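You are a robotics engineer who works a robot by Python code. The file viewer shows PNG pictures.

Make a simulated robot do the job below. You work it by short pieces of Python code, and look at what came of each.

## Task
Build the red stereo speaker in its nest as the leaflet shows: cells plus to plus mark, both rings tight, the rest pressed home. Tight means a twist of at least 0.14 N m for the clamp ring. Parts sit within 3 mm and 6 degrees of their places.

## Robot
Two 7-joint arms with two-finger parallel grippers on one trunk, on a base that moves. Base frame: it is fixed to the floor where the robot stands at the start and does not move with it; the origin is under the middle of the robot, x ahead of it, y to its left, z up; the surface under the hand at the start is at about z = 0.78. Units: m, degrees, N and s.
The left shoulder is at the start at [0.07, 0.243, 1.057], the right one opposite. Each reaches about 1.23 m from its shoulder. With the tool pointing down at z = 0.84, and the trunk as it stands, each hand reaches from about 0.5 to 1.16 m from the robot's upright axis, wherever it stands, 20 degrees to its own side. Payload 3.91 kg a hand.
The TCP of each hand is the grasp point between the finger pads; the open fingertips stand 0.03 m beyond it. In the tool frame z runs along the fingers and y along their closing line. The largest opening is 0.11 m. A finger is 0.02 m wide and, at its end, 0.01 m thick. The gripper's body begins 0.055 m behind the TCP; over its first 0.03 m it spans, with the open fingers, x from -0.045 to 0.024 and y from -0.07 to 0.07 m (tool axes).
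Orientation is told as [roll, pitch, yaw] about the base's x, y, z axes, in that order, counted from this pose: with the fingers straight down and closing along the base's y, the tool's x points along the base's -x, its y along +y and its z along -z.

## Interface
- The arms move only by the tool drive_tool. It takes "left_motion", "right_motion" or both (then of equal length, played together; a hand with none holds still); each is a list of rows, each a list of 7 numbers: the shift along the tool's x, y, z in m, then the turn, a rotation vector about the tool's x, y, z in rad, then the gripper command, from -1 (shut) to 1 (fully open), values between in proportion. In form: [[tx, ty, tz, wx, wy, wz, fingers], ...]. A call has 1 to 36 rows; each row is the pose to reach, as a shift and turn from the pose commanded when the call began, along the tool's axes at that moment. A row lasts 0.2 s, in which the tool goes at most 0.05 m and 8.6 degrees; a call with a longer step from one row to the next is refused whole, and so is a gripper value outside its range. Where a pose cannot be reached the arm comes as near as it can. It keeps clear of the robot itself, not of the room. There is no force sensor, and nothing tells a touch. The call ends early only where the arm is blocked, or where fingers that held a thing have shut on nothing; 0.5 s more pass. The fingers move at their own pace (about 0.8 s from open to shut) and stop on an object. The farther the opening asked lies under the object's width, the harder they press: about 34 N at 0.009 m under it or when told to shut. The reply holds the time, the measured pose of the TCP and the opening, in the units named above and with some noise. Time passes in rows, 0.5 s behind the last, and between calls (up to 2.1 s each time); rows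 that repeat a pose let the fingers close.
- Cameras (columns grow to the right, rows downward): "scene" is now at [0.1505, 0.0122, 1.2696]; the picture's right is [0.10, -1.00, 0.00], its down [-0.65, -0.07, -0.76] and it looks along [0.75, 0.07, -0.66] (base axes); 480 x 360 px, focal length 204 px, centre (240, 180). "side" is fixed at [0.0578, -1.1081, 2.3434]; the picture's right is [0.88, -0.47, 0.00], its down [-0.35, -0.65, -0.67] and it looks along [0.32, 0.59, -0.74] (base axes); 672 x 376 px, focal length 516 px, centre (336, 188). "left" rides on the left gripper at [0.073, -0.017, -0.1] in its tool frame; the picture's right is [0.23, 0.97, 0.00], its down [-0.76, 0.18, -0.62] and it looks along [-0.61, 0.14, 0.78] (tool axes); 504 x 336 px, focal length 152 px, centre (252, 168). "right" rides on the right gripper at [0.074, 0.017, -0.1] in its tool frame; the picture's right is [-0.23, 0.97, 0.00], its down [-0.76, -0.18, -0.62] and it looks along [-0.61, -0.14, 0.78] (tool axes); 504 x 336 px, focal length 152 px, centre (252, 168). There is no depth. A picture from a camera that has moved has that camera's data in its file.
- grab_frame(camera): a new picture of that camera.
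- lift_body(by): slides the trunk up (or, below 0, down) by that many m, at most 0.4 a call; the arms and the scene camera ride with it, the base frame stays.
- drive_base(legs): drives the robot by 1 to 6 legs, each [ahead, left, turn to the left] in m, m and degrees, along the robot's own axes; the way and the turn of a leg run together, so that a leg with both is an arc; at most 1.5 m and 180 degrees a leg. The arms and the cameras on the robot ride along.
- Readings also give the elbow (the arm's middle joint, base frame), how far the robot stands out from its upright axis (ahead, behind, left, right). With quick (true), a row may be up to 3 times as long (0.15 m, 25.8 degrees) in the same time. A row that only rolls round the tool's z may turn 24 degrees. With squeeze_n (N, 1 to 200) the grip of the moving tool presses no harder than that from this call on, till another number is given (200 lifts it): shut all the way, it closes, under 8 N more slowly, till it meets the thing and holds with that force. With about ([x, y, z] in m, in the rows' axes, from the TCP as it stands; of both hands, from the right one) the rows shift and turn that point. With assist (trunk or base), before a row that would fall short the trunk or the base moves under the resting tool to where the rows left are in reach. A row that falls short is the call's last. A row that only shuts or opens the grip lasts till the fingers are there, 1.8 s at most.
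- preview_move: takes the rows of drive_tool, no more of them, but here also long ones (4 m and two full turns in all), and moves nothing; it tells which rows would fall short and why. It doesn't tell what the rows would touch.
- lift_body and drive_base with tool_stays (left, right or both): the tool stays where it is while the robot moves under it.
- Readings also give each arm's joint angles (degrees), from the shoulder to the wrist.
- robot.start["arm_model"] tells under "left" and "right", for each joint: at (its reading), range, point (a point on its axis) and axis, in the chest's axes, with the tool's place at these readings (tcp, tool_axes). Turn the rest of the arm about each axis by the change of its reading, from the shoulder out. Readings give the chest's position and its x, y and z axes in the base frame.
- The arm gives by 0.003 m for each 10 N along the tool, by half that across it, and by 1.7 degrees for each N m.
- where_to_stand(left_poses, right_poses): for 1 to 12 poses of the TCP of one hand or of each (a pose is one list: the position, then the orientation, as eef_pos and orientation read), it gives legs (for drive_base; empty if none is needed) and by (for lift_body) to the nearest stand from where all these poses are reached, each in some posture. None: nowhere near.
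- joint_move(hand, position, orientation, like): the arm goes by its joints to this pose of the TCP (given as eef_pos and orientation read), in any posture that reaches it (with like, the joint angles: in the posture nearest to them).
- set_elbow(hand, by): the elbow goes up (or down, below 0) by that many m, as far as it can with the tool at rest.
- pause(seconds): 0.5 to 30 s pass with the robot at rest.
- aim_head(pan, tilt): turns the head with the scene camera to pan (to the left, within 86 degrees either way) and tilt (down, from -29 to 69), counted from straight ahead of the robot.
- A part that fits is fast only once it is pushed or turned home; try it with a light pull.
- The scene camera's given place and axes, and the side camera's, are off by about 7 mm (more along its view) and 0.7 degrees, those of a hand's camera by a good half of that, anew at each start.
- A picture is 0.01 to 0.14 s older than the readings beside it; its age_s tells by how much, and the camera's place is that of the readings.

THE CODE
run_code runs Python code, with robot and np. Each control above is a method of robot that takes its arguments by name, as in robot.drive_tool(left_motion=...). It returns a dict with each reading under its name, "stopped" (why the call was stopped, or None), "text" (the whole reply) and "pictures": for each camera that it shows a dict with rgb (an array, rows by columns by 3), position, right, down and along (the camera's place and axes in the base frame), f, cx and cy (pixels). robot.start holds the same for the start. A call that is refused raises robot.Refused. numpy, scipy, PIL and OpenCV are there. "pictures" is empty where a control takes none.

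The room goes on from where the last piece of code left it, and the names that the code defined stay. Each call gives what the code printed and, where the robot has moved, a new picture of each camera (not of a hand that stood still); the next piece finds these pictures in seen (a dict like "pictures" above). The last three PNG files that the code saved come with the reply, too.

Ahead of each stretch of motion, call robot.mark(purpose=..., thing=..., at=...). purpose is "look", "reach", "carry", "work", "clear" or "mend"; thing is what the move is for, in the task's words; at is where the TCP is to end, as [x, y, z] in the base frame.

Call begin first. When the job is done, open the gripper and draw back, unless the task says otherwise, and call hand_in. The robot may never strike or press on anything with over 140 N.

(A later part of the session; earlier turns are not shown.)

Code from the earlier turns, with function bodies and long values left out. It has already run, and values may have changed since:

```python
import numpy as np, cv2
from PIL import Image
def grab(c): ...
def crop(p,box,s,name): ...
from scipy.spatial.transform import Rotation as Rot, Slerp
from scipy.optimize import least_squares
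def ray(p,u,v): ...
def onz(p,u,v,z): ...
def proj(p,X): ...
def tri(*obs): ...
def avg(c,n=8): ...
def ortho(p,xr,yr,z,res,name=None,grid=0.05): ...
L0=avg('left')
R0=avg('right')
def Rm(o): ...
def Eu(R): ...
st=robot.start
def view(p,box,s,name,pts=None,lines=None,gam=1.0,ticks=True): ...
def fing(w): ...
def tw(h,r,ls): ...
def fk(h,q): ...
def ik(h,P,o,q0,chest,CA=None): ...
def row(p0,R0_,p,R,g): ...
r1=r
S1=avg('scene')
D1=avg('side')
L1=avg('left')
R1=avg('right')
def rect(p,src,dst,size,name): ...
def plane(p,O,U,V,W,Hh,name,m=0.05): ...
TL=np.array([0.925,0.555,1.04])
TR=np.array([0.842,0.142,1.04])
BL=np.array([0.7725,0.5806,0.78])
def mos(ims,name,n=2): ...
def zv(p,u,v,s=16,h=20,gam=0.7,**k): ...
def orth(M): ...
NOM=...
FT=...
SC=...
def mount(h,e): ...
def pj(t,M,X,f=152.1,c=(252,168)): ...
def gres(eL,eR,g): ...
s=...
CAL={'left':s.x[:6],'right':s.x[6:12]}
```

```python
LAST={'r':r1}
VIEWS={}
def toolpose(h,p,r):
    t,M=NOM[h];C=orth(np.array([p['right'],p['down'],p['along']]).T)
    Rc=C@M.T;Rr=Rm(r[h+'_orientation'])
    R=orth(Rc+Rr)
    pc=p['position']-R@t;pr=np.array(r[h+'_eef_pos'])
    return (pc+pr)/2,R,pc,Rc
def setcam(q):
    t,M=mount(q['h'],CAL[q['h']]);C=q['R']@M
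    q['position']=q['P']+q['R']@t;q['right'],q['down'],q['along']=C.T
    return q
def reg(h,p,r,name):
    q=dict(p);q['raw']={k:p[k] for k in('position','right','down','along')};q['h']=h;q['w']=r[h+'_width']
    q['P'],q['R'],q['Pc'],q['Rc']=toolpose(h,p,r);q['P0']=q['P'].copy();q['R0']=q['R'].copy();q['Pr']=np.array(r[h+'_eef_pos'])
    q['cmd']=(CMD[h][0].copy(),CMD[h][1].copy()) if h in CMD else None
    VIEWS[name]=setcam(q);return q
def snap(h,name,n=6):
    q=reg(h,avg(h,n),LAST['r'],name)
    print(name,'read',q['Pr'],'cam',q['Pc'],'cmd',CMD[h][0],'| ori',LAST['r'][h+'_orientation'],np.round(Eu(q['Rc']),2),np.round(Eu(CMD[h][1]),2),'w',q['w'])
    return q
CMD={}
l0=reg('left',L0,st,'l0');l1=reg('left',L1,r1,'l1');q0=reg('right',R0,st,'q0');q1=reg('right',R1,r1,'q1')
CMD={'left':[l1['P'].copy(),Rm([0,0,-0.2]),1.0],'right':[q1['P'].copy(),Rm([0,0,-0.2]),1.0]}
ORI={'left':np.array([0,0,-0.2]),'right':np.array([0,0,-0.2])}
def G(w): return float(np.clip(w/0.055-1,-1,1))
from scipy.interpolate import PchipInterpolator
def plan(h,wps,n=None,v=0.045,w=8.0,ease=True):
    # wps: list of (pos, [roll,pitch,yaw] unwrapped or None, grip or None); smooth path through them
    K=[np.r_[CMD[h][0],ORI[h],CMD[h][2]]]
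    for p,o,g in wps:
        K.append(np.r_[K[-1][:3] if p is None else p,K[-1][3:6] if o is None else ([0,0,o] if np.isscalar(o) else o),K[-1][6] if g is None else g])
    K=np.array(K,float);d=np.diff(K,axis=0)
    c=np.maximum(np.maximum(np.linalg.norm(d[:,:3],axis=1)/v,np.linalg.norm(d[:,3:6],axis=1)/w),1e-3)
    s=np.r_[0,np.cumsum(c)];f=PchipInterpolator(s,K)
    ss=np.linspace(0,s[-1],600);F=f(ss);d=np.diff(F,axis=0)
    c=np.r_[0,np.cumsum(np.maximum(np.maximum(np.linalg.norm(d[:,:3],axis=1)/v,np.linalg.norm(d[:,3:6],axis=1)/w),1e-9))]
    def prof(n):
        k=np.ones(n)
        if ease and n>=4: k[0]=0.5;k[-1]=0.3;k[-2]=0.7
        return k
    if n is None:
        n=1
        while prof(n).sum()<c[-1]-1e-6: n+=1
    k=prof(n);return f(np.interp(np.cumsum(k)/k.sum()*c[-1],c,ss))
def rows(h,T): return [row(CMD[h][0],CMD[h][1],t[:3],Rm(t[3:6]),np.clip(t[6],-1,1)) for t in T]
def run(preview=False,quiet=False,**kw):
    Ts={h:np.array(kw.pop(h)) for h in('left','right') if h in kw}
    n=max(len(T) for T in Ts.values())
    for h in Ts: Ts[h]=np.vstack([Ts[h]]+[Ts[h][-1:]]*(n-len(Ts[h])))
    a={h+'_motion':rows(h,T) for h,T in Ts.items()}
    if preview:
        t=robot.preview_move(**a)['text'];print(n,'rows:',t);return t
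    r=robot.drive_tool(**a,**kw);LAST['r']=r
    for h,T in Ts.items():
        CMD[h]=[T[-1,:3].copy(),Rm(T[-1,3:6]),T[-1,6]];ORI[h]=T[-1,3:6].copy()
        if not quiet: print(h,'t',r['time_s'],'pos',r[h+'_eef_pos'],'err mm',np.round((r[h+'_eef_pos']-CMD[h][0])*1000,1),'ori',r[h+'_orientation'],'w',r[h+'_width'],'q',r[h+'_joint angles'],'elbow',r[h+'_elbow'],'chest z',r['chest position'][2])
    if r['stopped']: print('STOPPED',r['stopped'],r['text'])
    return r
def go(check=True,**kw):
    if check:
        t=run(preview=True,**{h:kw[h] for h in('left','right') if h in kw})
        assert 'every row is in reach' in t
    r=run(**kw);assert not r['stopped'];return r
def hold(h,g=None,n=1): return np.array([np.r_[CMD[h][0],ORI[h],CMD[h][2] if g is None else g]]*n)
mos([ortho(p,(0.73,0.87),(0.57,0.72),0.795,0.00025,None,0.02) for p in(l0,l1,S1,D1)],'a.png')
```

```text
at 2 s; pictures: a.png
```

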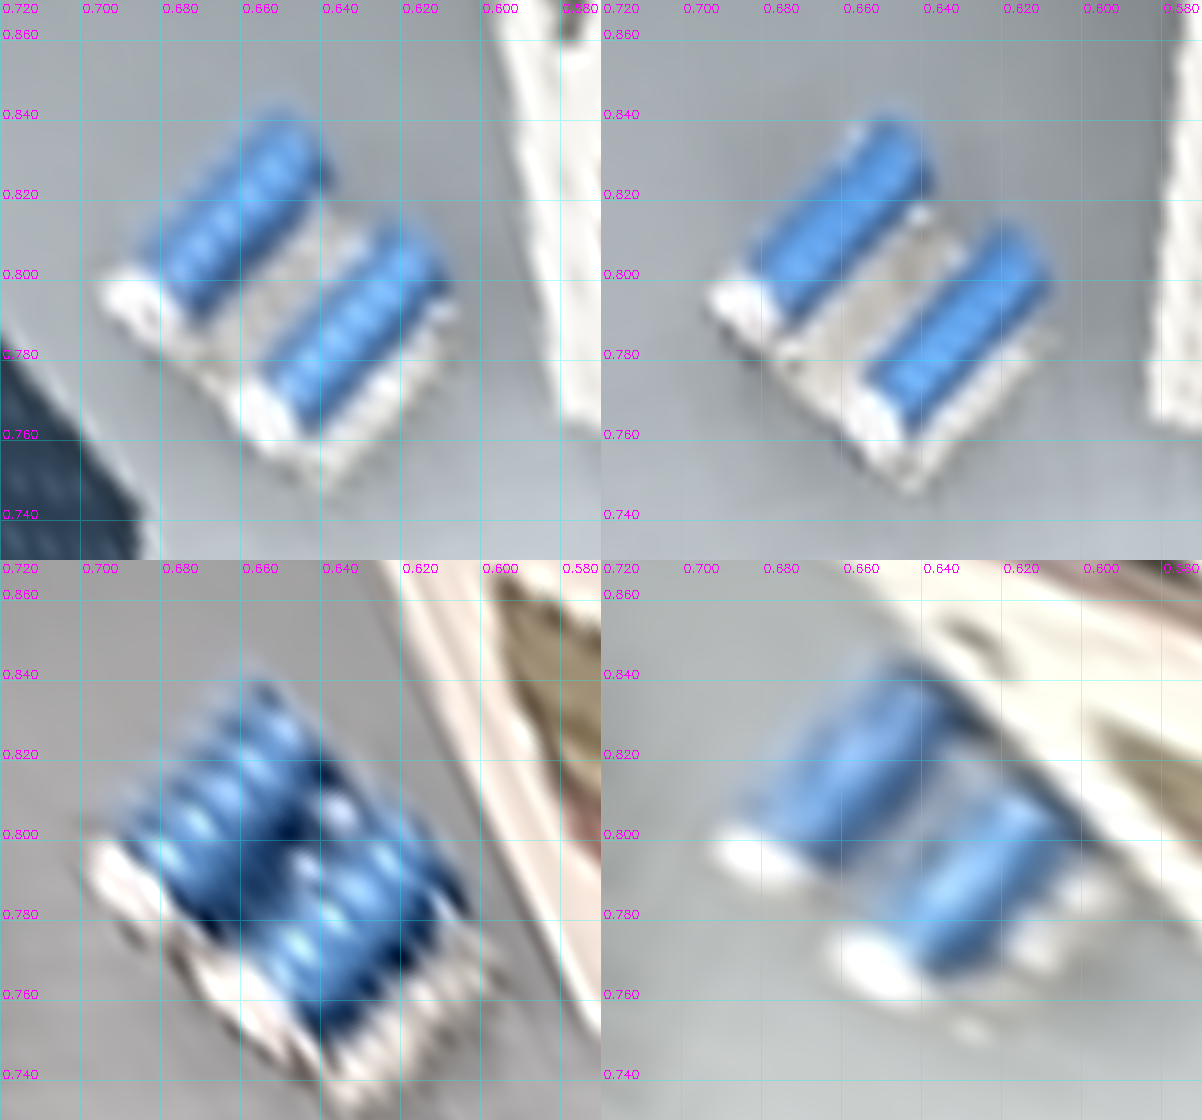

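```python
robot.mark(purpose='reach',thing='first cell',at=[0.810,0.666,0.821])
T=plan('left',[([0.77,0.66,0.98],-36,G(0.04)),([0.810,0.666,0.875],-42,G(0.030))])
r=go(left=T)
l2=snap('left','l2');S2=avg('scene')
view(l2,(160,40,340,200),7,'a.png')
mos([ortho(p,(0.73,0.87),(0.57,0.72),0.795,0.00025,None,0.02) for p in(l1,l2)],'b.png')
```

```text
10 rows: every row is in reach
left t 5.1 pos [0.8079, 0.6627, 0.8772] err mm [-2.1 -3.3  2.2] ori [0.0, -0.2, -41.9] w 0.032 q [-44.9, 124.9, 27.5, 95.8, 113.2, -66.0, -19.4] elbow [0.3543, 0.8047, 1.2641] chest z 1.0568
l2 read [0.8079 0.6627 0.8772] cam [0.808  0.6644 0.8795] cmd [0.81  0.666 0.875] | ori [0.0, -0.2, -41.9] [ -0.05  -0.07 -41.95] [  0.   0. -42.] w 0.032
at 5 s; pictures: scene, left, side, a.png, b.png
```

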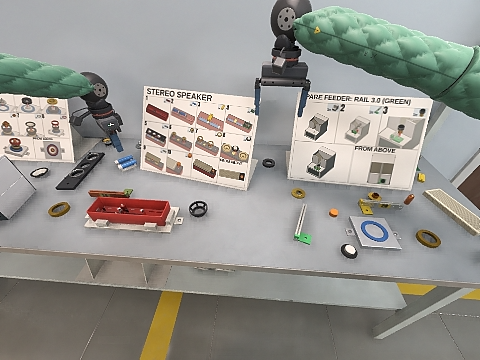

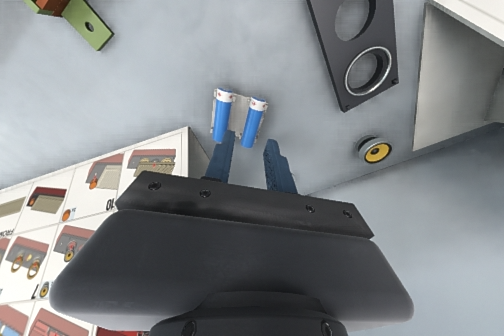

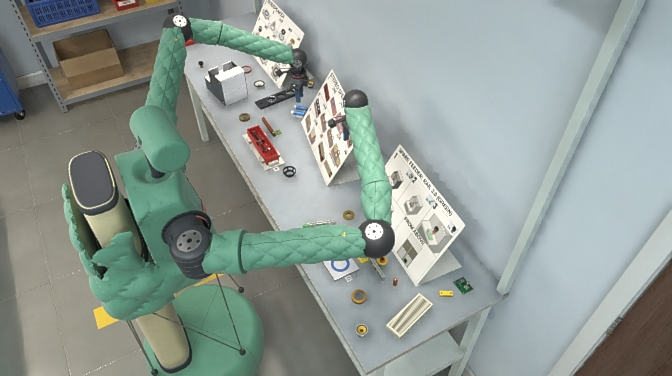

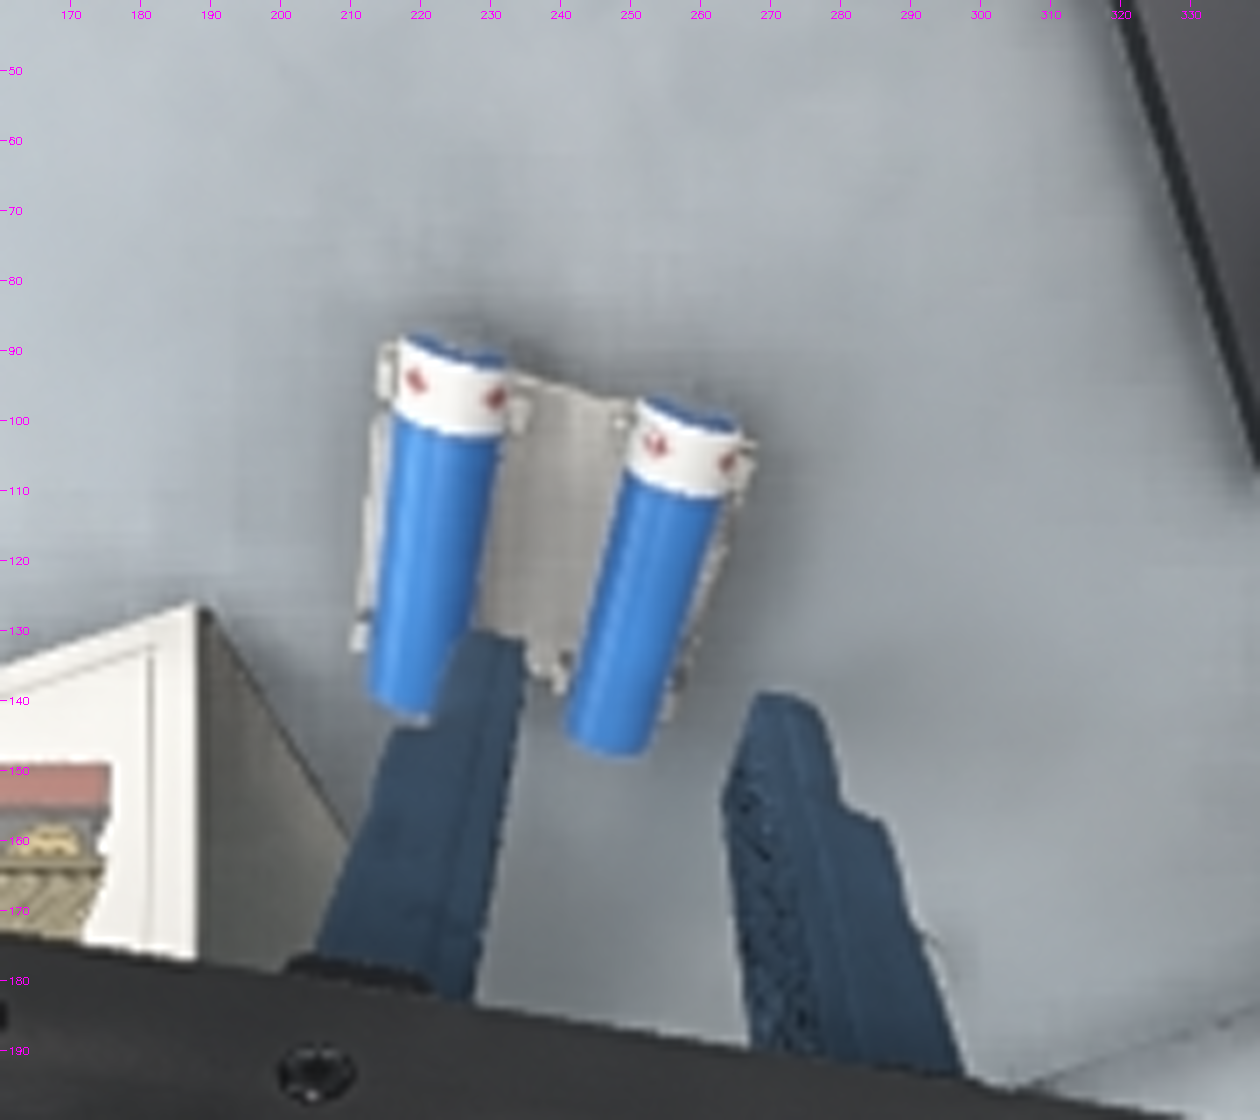

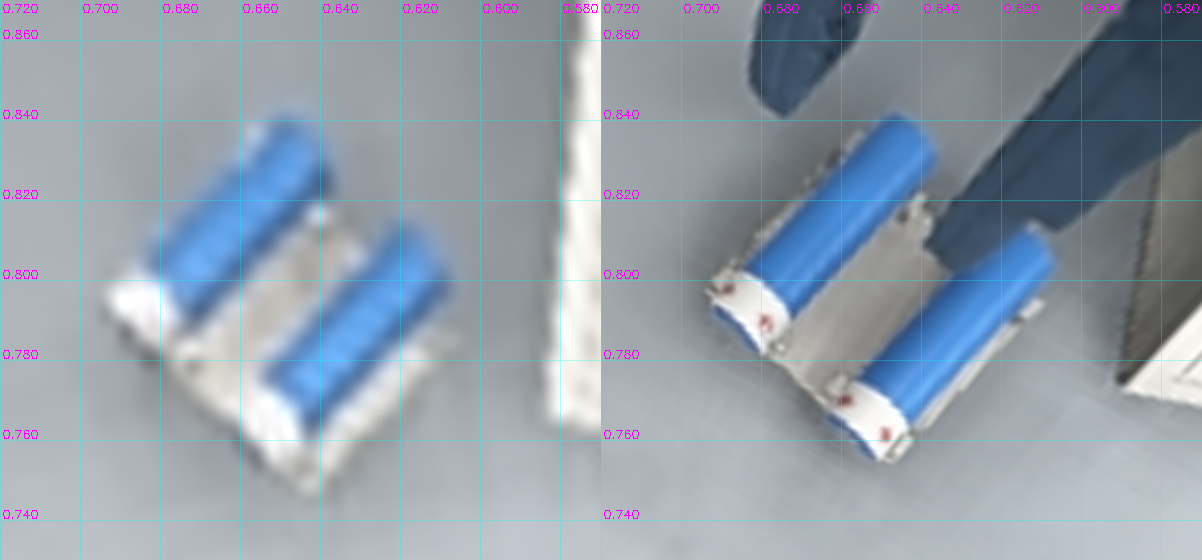

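```python
print(seen['left']['position'],l2['raw']['position'])
for i in range(4):
    p=grab('left');print(p['position'],p['age_s'],toolpose('left',p,LAST['r'])[2],np.abs(p['rgb']-l2['rgb'])[80:150,200:270].mean())
print(LAST['r']['text'])
```

```text
[0.7417 0.7009 0.9793] [0.7417 0.7009 0.9793]
[0.7417 0.7009 0.9793] 0.04 [0.808  0.6644 0.8795] 1.1128232
[0.7417 0.7009 0.9793] 0.04 [0.808  0.6644 0.8795] 0.7768822
[0.7417 0.7009 0.9793] 0.04 [0.808  0.6644 0.8795] 3.4963377
[0.7417 0.7009 0.9793] 0.04 [0.808  0.6644 0.8795] 9.044343
time_s: 5.1
left_eef_pos: [0.8079, 0.6627, 0.8772]
left_orientation: [0.0, -0.2, -41.9]
left_width: 0.032
left_joint angles: [-44.9, 124.9, 27.5, 95.8, 113.2, -66.0, -19.4]
left_elbow: [0.3543, 0.8047, 1.2641]
right_eef_pos: [0.7681, 0.0904, 1.056]
right_orientation: [-0.1, 0.1, -0.1]
right_width: 0.11
right_joint angles: [97.8, 31.2, -78.7, 101.8, -80.5, 103.4, -107.6]
right_elbow: [0.5744, -0.3624, 1.1298]
left joints allow a turn about the tool's z of: [150.0, -210.0]
trunk travel left (down, up): [-0.502, 0.438]
robot x, y, heading: [0.0299, 0.1318, -0.1]
stands out: [0.838, 0.27, 0.775, 0.573]
chest position: [0.0398, 0.1329, 1.0568]
chest axes: [[0.9999, -0.0038, -0.0097], [0.0038, 1.0, -0.0026], [0.0097, 0.0025, 0.9999]]
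head pan, tilt: [5.6, 40.5]
at 5 s; pictures: none, as the robot has not moved
```

```python
from scipy.ndimage import map_coordinates, gaussian_filter1d
def samp(p,uv):
    uv=(np.asarray(uv)-0.5).astype(np.float32)
    if 'spl' not in p:
        from scipy.ndimage import spline_filter
        p['spl']=[spline_filter(p['rgb'][...,k].astype(float),3) for k in range(3)]
    return np.stack([map_coordinates(s,[uv[...,1],uv[...,0]],order=3,prefilter=False,mode='nearest') for s in p['spl']],-1)
def seg(a,b,n=12): return np.linspace(np.array(a,float),np.array(b,float),n)
def circ(c,r,a0=0,a1=360,n=36):
    a=np.radians(np.linspace(a0,a1,n));return np.array(c)+r*np.stack([np.cos(a),np.sin(a),0*a],-1)
def gmask(p,extra=None):
    m=np.zeros(p['rgb'].shape[:2],np.uint8)
    if 'h' not in p: return m
    w=p['w'];B=[]
    for s in(-1,1):
        B+=[((-.0105,.0105),(s*w/2,s*(w/2+.011)),(-.06,.0305)),((-.0105,.0105),(s*w/2,s*(w/2+.018)),(-.06,.008))]
    B+=[((-.03,.024),(-.085,.085),(-.065,-.054))]
    H=[np.array([[x,y,z] for x in b[0] for y in b[1] for z in b[2]])@p['R'].T+p['P'] for b in B]+list(extra or [])
    for X in H: cv2.fillConvexPoly(m,cv2.convexHull(np.round(proj(p,X)-0.5).astype(np.int32)),1)
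    m[215:,50:450]=1
    return cv2.dilate(m,np.ones((4,4),np.uint8))
def edges(p,X,k,wv=None,thr=4):
    q=proj(p,X);t=np.gradient(q,axis=0);t/=np.linalg.norm(t,axis=1)[:,None]+1e-12;nn=np.stack([-t[:,1],t[:,0]],-1)
    s=np.arange(-k-1,k+1.01,0.1);I=samp(p,q[:,None]+nn[:,None]*s[None,:,None])
    I=(I*2+samp(p,(q+0.7*t)[:,None]+nn[:,None]*s[None,:,None])+samp(p,(q-0.7*t)[:,None]+nn[:,None]*s[None,:,None]))/4
    g=gaussian_filter1d(I,3,axis=1,order=1)*10
    m=np.linalg.norm(g,axis=2)/1.73 if wv is None else np.maximum(g@np.array(wv,float),0)
    pk=np.zeros_like(m);pk[:,1:-1]=np.where((m[:,1:-1]>=m[:,2:])&(m[:,1:-1]>=m[:,:-2]),m[:,1:-1],0)
    sc=pk*np.exp(-0.5*(s/k)**2)*(abs(s)<=k);j=sc.argmax(1)
    e=q+nn*s[j][:,None];ok=sc.max(1)>thr
    if 'mask' not in p: p['mask']=gmask(p)
    H,W=p['mask'].shape;ok&=(e[:,0]>1)&(e[:,0]<W-1)&(e[:,1]>1)&(e[:,1]<H-1)
    ok&=p['mask'][np.clip(e[:,1].astype(int),0,H-1),np.clip(e[:,0].astype(int),0,W-1)]==0
    return e,nn,ok
def efit(model,x0,sig,views,ks=(3,2,1.2),show=None,s=6,pad=12,gam=0.8,pr=True):
    x0=np.array(x0,float);sig=np.array(sig,float);z=np.zeros(len(x0))
    cv=lambda c:c if isinstance(c,tuple) else (c,None)
    for k in ks:
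        O=[[edges(p,cv(c)[0],k,cv(c)[1]) for c in model(x0+z*sig,p)] for p in views]
        def f(z):
            r=[]
            for p,o in zip(views,O):
                for c,(e,nn,ok) in zip(model(x0+z*sig,p),o): r.append((((proj(p,cv(c)[0])-e)*nn).sum(1))[ok]/0.35)
            r=np.concatenate(r);return np.r_[np.sign(r)*np.sqrt(2*np.log1p(r*r/2)),z]
        so=least_squares(f,z,diff_step=None);z=so.x
    x=x0+z*sig;sd=np.sqrt(np.diag(np.linalg.inv(so.jac.T@so.jac)))*sig
    if pr: print('fit',x,'\n sd',sd,'rms px %.2f n %d'%(0.35*np.sqrt(np.mean(so.fun[:-len(z)]**2)),len(so.fun)-len(z)))
    if show:
        ims=[]
        for p,o in zip(views,O):
            C=[cv(c)[0] for c in model(x,p)];q=proj(p,np.vstack(C));H,W=p['rgb'].shape[:2]
            b=[max(0,int(q[:,0].min())-pad),max(0,int(q[:,1].min())-pad),min(W,int(q[:,0].max())+pad),min(H,int(q[:,1].max())+pad)]
            sc=max(2,int(min(1400/len(views)/(b[2]-b[0]),1000/(b[3]-b[1]))))
            im=view(p,b,sc,None,lines=C,gam=gam)
            for e,nn,ok in o:
                for u in e[ok]: cv2.circle(im,(int((u[0]-b[0])*sc),int((u[1]-b[1])*sc)),1,(255,0,255),-1)
            ims.append(im)
        hs(ims,show)
    return x
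def hs(ims,name):
    H=max(i.shape[0] for i in ims)
    Image.fromarray(np.hstack([np.pad(i,((0,H-i.shape[0]),(0,4),(0,0))) for i in ims])).save(name)
def ax(a): a=np.radians(a);return np.array([np.cos(a),np.sin(a),0]),np.array([-np.sin(a),np.cos(a),0])
Z=np.array([0,0,1.])
def cellm(c,u,L,rad,band,p):
    # u points from plus to minus
    d=p['position']-c;d-=u*(d@u);D=np.linalg.norm(d);d/=D;n=np.cross(u,d);o=[]
    for s in(-1,1):
        e=rad*(d*rad/D+s*n*np.sqrt(1-(rad/D)**2));o.append(seg(c+e-u*(L/2-band-0.003),c+e+u*(L/2-0.002),16))
    a=np.radians(np.linspace(-60,60,9))[:,None];arc=rad*(d*np.cos(a)+n*np.sin(a))
    return o+[c+u*L/2+arc,c-u*(L/2-band)+arc]+([c-u*L/2+arc] if np.linalg.norm(p['position']-c)<0.3 else [])
def m2(x,p): return cellm(np.r_[x[0:2],x[4]],ax(x[5])[0],x[6],x[7],x[8],p)+cellm(np.r_[x[2:4],x[4]],ax(x[5])[0],x[6],x[7],x[8],p)
x0=[0.809,0.666,0.782,0.636,0.795,-42,0.065,0.009,0.012]
xa=efit(m2,x0,[.01,.01,.01,.01,.01,3,.005,.002,.003],[l0,l1,l2],show='a.png')
xb=efit(m2,xa,[.01,.01,.01,.01,1e-5,3,.005,.002,.003],[l2],show='b.png')
print(np.linalg.norm(xb[:2]-xb[2:4]))
print(tri((l0,266,160),(l1,232.3,146.3),(l2,188.5,126)))
```

```text
fit [  0.811    0.665    0.7838   0.6361   0.7936 -43.2966   0.0632   0.0089   0.0107] 
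 sd [0.0001 0.0001 0.0001 0.0001 0.0002 0.2036 0.0002 0.0001 0.0001] rms px 0.19 n 303
fit [  0.8111   0.6649   0.784    0.636    0.7936 -43.1451   0.0635   0.0089   0.0108] 
 sd [0.0001 0.0001 0.0001 0.0001 0.     0.2214 0.0002 0.0001 0.0001] rms px 0.19 n 102
0.03966929285127522
(array([0.7747, 0.5827, 0.7807]), [array([-0.1,  0.1]), array([0. , 0.1]), array([-0.1, -0.4])])
at 5 s; pictures: a.png, b.png
```

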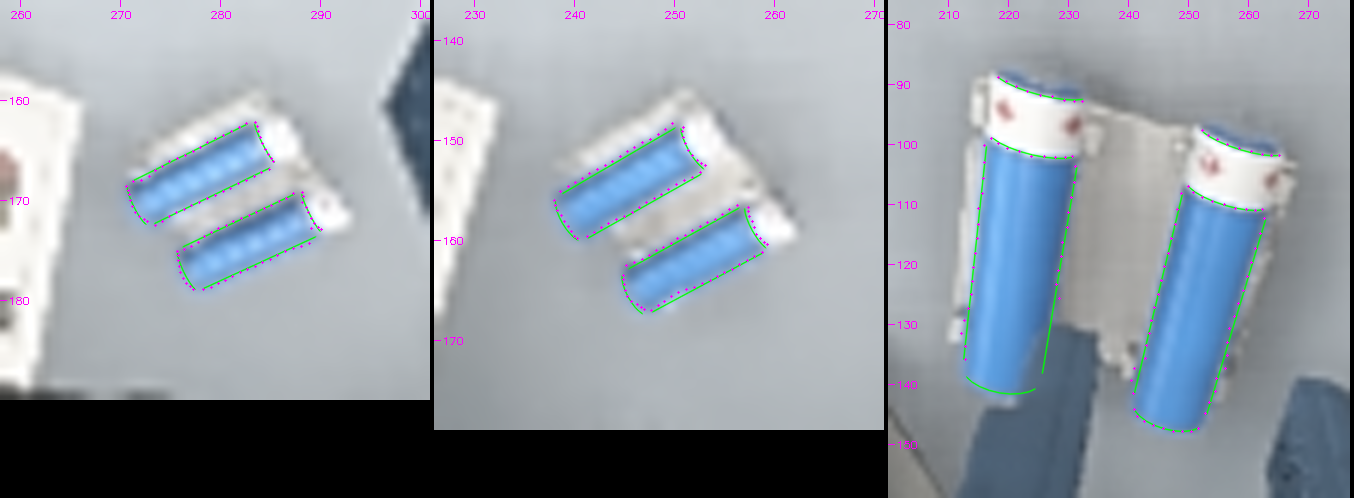

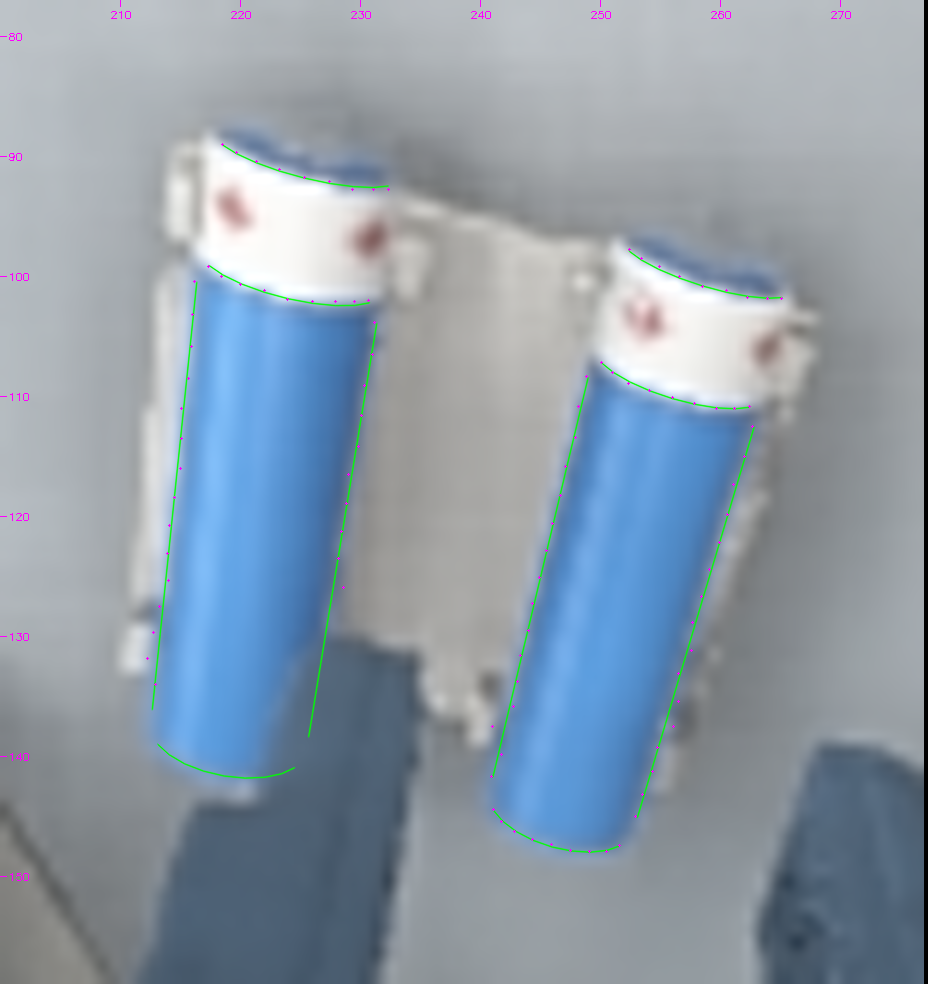

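```python
CELLS=xa.copy()
robot.mark(purpose='reach',thing='first cell',at=[0.811,0.665,0.819])
r=go(left=plan('left',[([0.812,0.666,0.818],-43.2,None)],n=4))
l3=snap('left','l3')
xb=efit(m2,xa,[.01,.01,.01,.01,.01,3,1e-5,1e-5,1e-5],[l3],show='b.png')
xc=efit(m2,xa,[.01,.01,.01,.01,.01,3,.005,.002,.003],[l2,l3])
```

```text
4 rows: every row is in reach
left t 6.3 pos [0.8093, 0.6646, 0.8207] err mm [-2.7 -1.4  2.7] ori [-0.2, 0.0, -42.9] w 0.032 q [-49.9, 125.3, 27.4, 95.1, 111.9, -61.6, -20.2] elbow [0.3738, 0.8018, 1.2426] chest z 1.0568
l3 read [0.8093 0.6646 0.8207] cam [0.8093 0.6643 0.8218] cmd [0.812 0.666 0.818] | ori [-0.2, 0.0, -42.9] [ -0.18   0.01 -43.  ] [  0.    0.  -43.2] w 0.032
fit [  0.8099   0.6658   0.7828   0.6368   0.7944 -42.9592   0.0632   0.0089   0.0107] 
 sd [0.0002 0.0001 0.0001 0.0002 0.0004 0.1739 0.     0.     0.    ] rms px 0.23 n 97
fit [  0.8133   0.6638   0.785    0.6336   0.7875 -42.8693   0.0661   0.0093   0.0114] 
 sd [0.0003 0.0002 0.0002 0.0003 0.0007 0.1451 0.0003 0.0001 0.0001] rms px 0.27 n 199
at 6 s; pictures: scene, left, side, b.png
```

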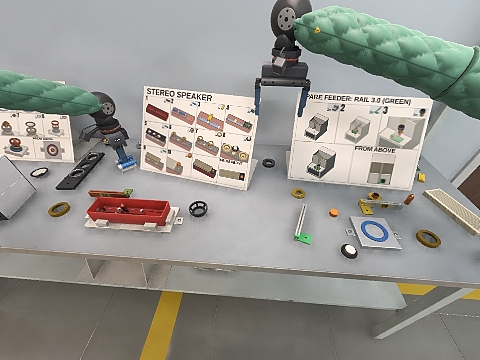

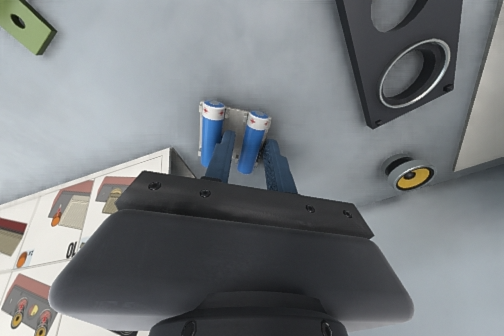

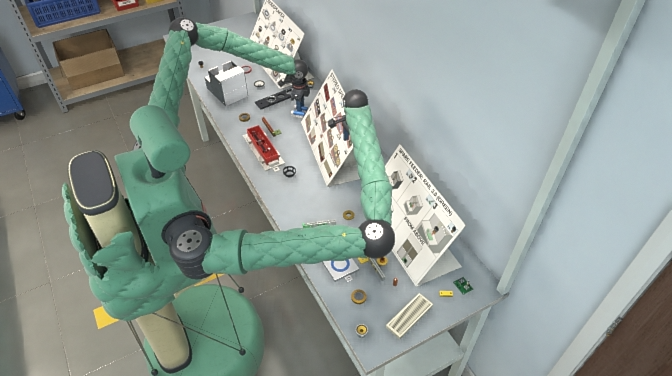

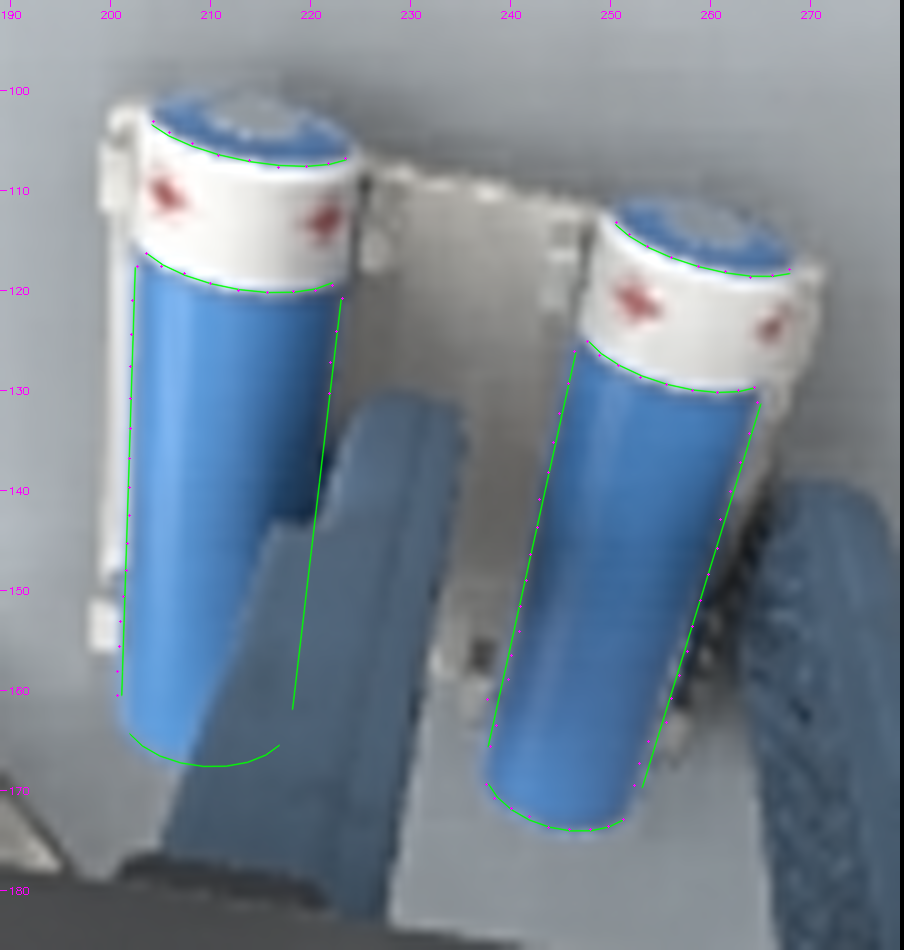

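```python
def rectm(c,a,L,W,m=0.005,sides=(0,1,2,3),n=20):
    u,v=ax(a);c=np.array(c)
    o=[seg(c-u*(L/2-m)+v*W/2,c+u*(L/2-m)+v*W/2,n),seg(c-u*(L/2-m)-v*W/2,c+u*(L/2-m)-v*W/2,n),seg(c+u*L/2-v*(W/2-m),c+u*L/2+v*(W/2-m),n//2),seg(c-u*L/2-v*(W/2-m),c-u*L/2+v*(W/2-m),n//2)]
    return [o[i] for i in sides]
mos([ortho(p,(0.50,0.61),(0.335,0.645),0.79,0.00022,None,0.02) for p in(l0,l1)],'a.png',1)
mos([ortho(p,(0.50,0.61),(0.335,0.645),0.835,0.00022,None,0.02) for p in(l0,l1)],'b.png',1)
mos([ortho(p,(0.48,0.61),(0.335,0.645),0.835,0.00022,None,0.02) for p in(S1,D1)],'c.png',1)
```

```text
at 6 s; pictures: a.png, b.png, c.png
```

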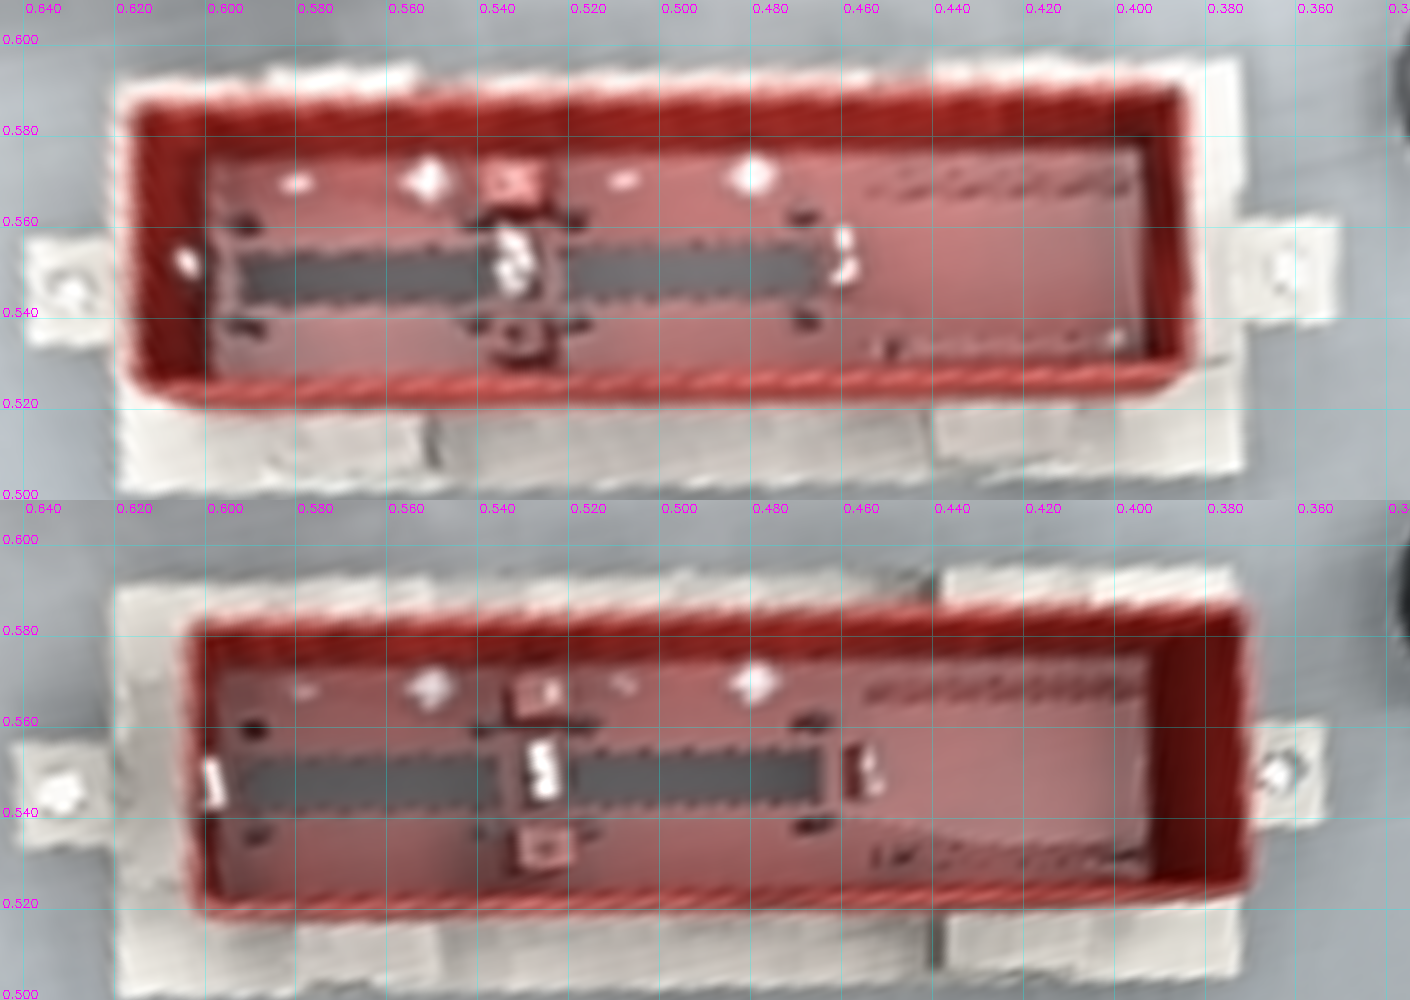

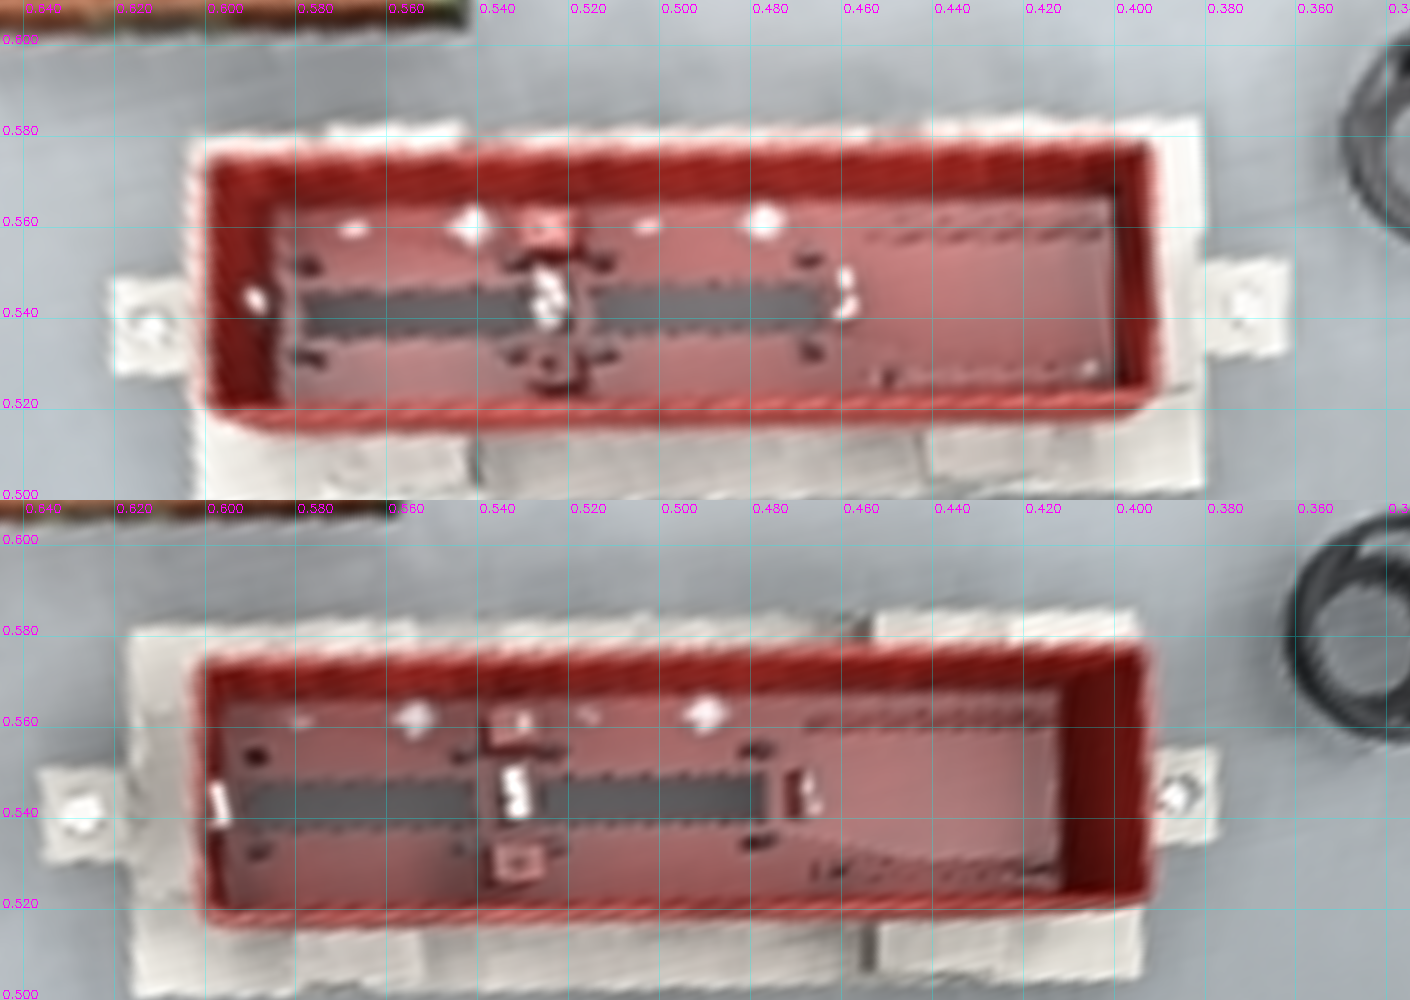

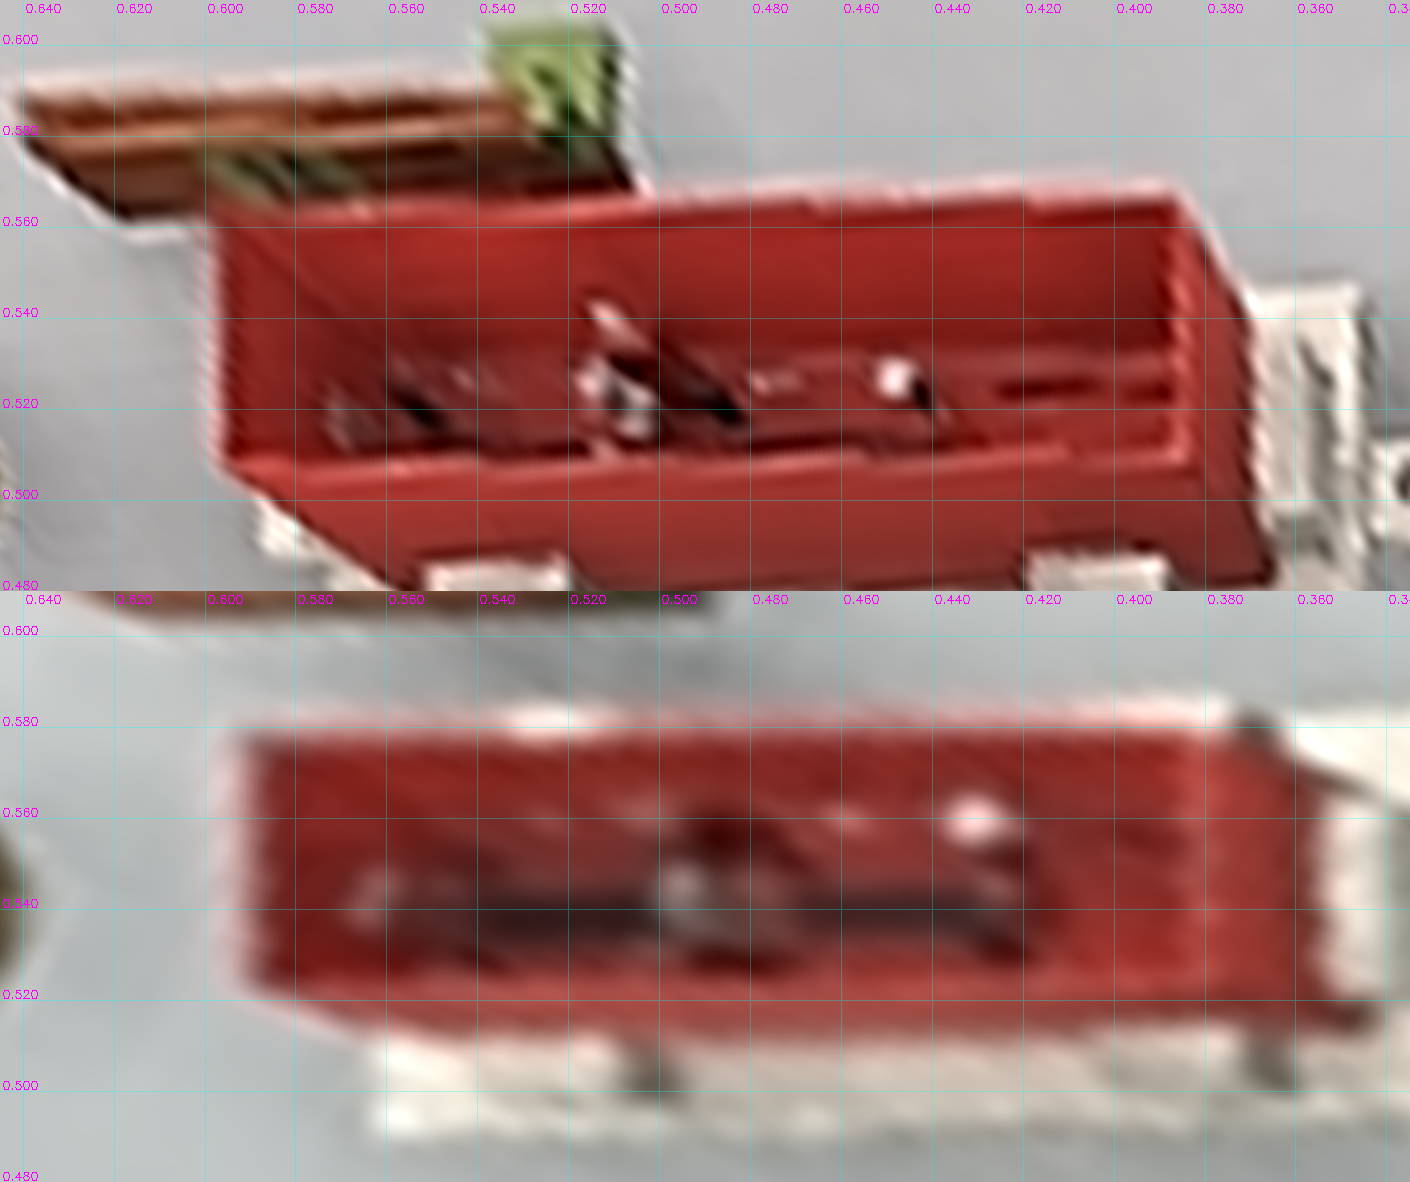

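```python
def toolplane(p,x,yr,zr,res=0.00015,gam=0.6):
    ys=np.arange(yr[0],yr[1],res);zs=np.arange(zr[1],zr[0],-res);Zz,Y=np.meshgrid(zs,ys,indexing='ij')
    P=np.stack([np.full_like(Y,x),Y,Zz],-1)@p['R'].T+p['P'];uv=proj(p,P).astype(np.float32)-0.5
    im=(255*np.clip(cv2.remap(p['rgb'].astype(np.float32),uv[...,0],uv[...,1],cv2.INTER_CUBIC)/255,0,1)**gam).astype(np.uint8)
    for y in np.arange(np.ceil(yr[0]/.005)*.005,yr[1],.005):
        c=int((y-yr[0])/res);im[::4,c]=(255,255,0);cv2.putText(im,'%.0f'%(y*1000),(c+1,12),0,0.35,(255,0,255),1)
    for z in np.arange(np.ceil(zr[0]/.005)*.005+.005,zr[1],.005):
        c=int((zr[1]-z)/res);im[c,::4]=(255,255,0);cv2.putText(im,'%.0f'%(z*1000),(1,c-2),0,0.35,(255,0,255),1)
    return im
hs([toolplane(l2,0.0094,(-0.045,0.045),(-0.035,0.04)),toolplane(q1,0.0094,(0.04,0.085),(-0.035,0.04)),toolplane(l0,0.0094,(-0.085,-0.04),(-0.035,0.04))],'a.png')
```

```text
at 6 s; pictures: a.png
```

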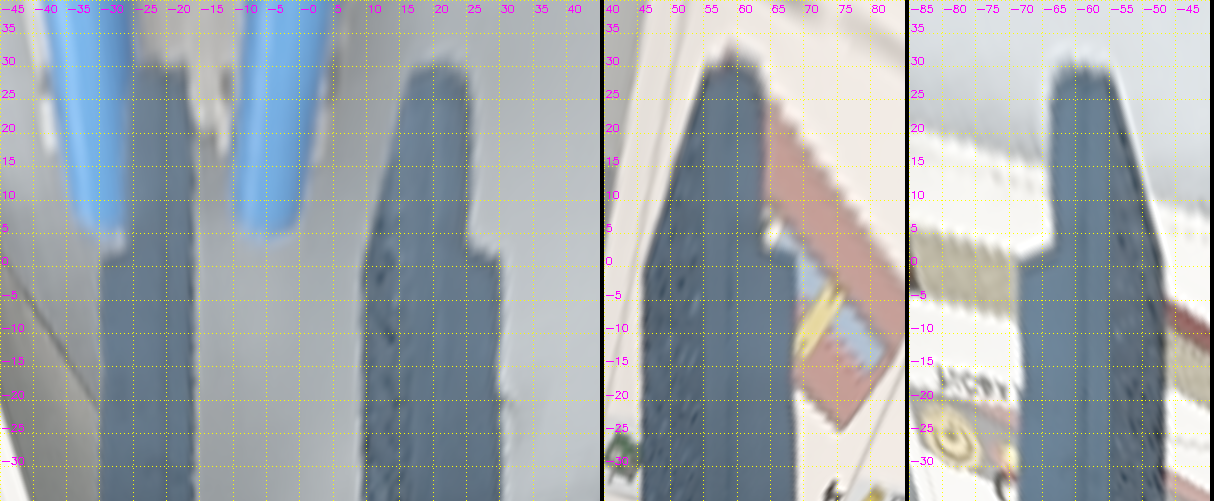

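```python
robot.mark(purpose='reach',thing='first cell',at=[0.810,0.666,0.820])
T=plan('left',[(CMD['left'][0]+[0.0007,0.0011,-0.001],None,None)],n=1);T=np.vstack([T,T]);T[1,6]=-1
r=go(left=T,check=False)
l4=snap('left','l4')
def heldcell(p,show=None):
    def m(x,p):
        u=Rot.from_euler('zy',x[3:5],degrees=True).apply([-1,0,0])
        return cellm(p['P']+p['R']@x[:3],p['R']@u,0.0635,0.009,0.0108,p)
    return efit(m,[0,0,0.026,0,0],[.003,.002,.003,2,3],[p],show=show)
heldcell(l4)
assert 0.013<r['left_width']<0.02
robot.mark(purpose='carry',thing='first cell',at=[0.547,0.565,0.875])
c=CMD['left'][0]
T=plan('left',[(c+[0,0,0.03],None,None),([0.74,0.65,0.91],-10,None),([0.57,0.57,0.91],80,None),([0.5473,0.565,0.875],91.1,None)])
r=go(left=T)
l5=snap('left','l5');S5=avg('scene')
heldcell(l5)
view(l5,(170,0,340,190),7,'a.png',gam=0.7)
```

```text
left t 7.0 pos [0.8103, 0.6668, 0.8185] err mm [-2.4 -0.3  1.5] ori [-0.3, 0.0, -42.9] w 0.017 q [-50.2, 125.3, 27.5, 94.8, 112.0, -61.5, -20.5] elbow [0.3736, 0.8039, 1.2393] chest z 1.0568
l4 read [0.8103 0.6668 0.8185] cam [0.809  0.6675 0.8193] cmd [0.8127 0.6671 0.817 ] | ori [-0.3, 0.0, -42.9] [ -0.33   0.06 -42.99] [  0.    0.  -43.2] w 0.017
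fit [-0.0005 -0.0001  0.0251  0.5684 -0.6548] 
 sd [0.0009 0.0002 0.0014 0.3417 1.0635] rms px 0.19 n 28
20 rows: every row is in reach
left t 9.6 pos [0.6769, 0.6214, 0.9108] err mm [129.6  56.4  35.8] ori [-0.2, -0.1, 22.2] w 0.0 q [-24.4, 122.7, 11.6, 115.6, 111.6, -63.5, 53.5] elbow [0.2591, 0.822, 1.3163] chest z 1.0579
STOPPED stopped in row 11 (left hand): the held thing left the tool; the commanded pose is now the measured one time_s: 9.6
left_eef_pos: [0.6769, 0.6214, 0.9108]
left_orientation: [-0.2, -0.1, 22.2]
left_width: 0.0
left_joint angles: [-24.4, 122.7, 11.6, 115.6, 111.6, -63.5, 53.5]
left_elbow: [0.2591, 0.822, 1.3163]
right_eef_pos: [0.7693, 0.0912, 1.0541]
right_orientation: [-0.2, 0.1, -0.1]
right_width: 0.11
right_joint angles: [97.7, 31.1, -78.8, 101.7, -80.6, 103.3, -107.7]
right_elbow: [0.5747, -0.3632, 1.1326]
left joints allow a turn about the tool's z of: [230.0, -130.0]
trunk travel left (down, up): [-0.503, 0.437]
robot x, y, heading: [0.0299, 0.1318, -0.1]
stands out: [0.795, 0.27, 0.796, 0.572]
chest position: [0.0397, 0.1337, 1.0579]
chest axes: [[1.0, -0.0037, -0.0091], [0.0037, 1.0, -0.0027], [0.0091, 0.0027, 1.0]]
head pan, tilt: [5.6, 40.5]
stopped in row 11 (left hand): the held thing left the tool; the commanded pose is now the measured one
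Traceback (most recent call last):
  File "code19", line 16, in <module>
    r=go(left=T)
  File "code12", line 65, in go
    r=run(**kw);assert not r['stopped'];return r
                       ^^^^^^^^^^^^^^^^
AssertionError
at 10 s; pictures: scene, left, side
```

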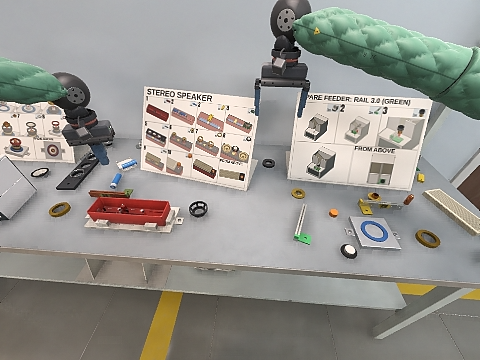

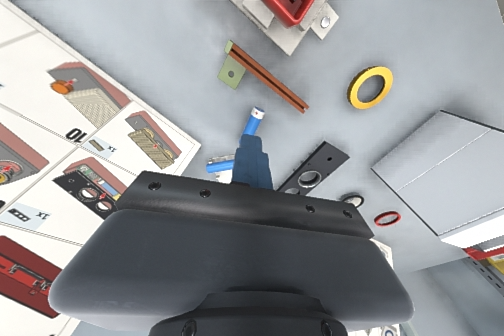

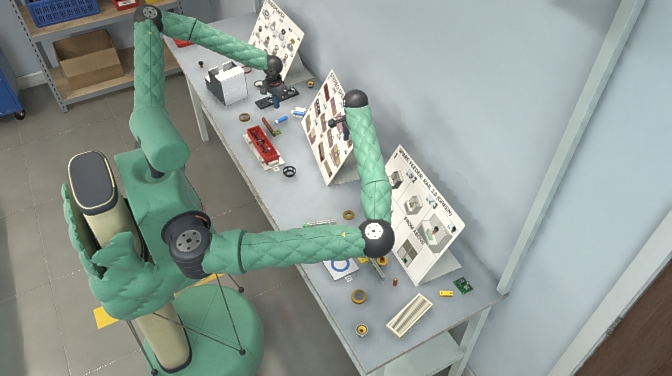

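```python
def resync(h,r=None):
    r=r or LAST['r'];o=np.array(r[h+'_orientation'],float);o[2]+=360*np.round((ORI[h][2]-o[2])/360)
    CMD[h][0]=np.array(r[h+'_eef_pos']);CMD[h][1]=Rm(o);ORI[h]=o
resync('left')
l5=snap('left','l5');S5=avg('scene')
print(l5['raw']['position'],seen['left']['position'])
hs([view(l5,(190,20,350,200),4,None,gam=0.7),view(seen['left'],(190,20,350,200),4,None,gam=0.7)],'a.png')
hs([view(l4,(190,90,290,200),9,None,gam=0.6),toolplane(l4,0.0094,(-0.035,0.035),(-0.02,0.06))],'b.png')
hs([view(S5,(80,130,160,210),8,None),view(S1,(80,130,160,210),8,None)],'c.png')
```

```text
l5 read [0.6769 0.6214 0.9108] cam [0.6765 0.6217 0.9101] cmd [0.6769 0.6214 0.9108] | ori [-0.2, -0.1, 22.2] [-0.06  0.12 22.3 ] [-0.2 -0.1 22.2] w 0.0
[0.6149 0.5782 1.0102] [0.6149 0.5782 1.0102]
at 10 s; pictures: a.png, b.png, c.png
```

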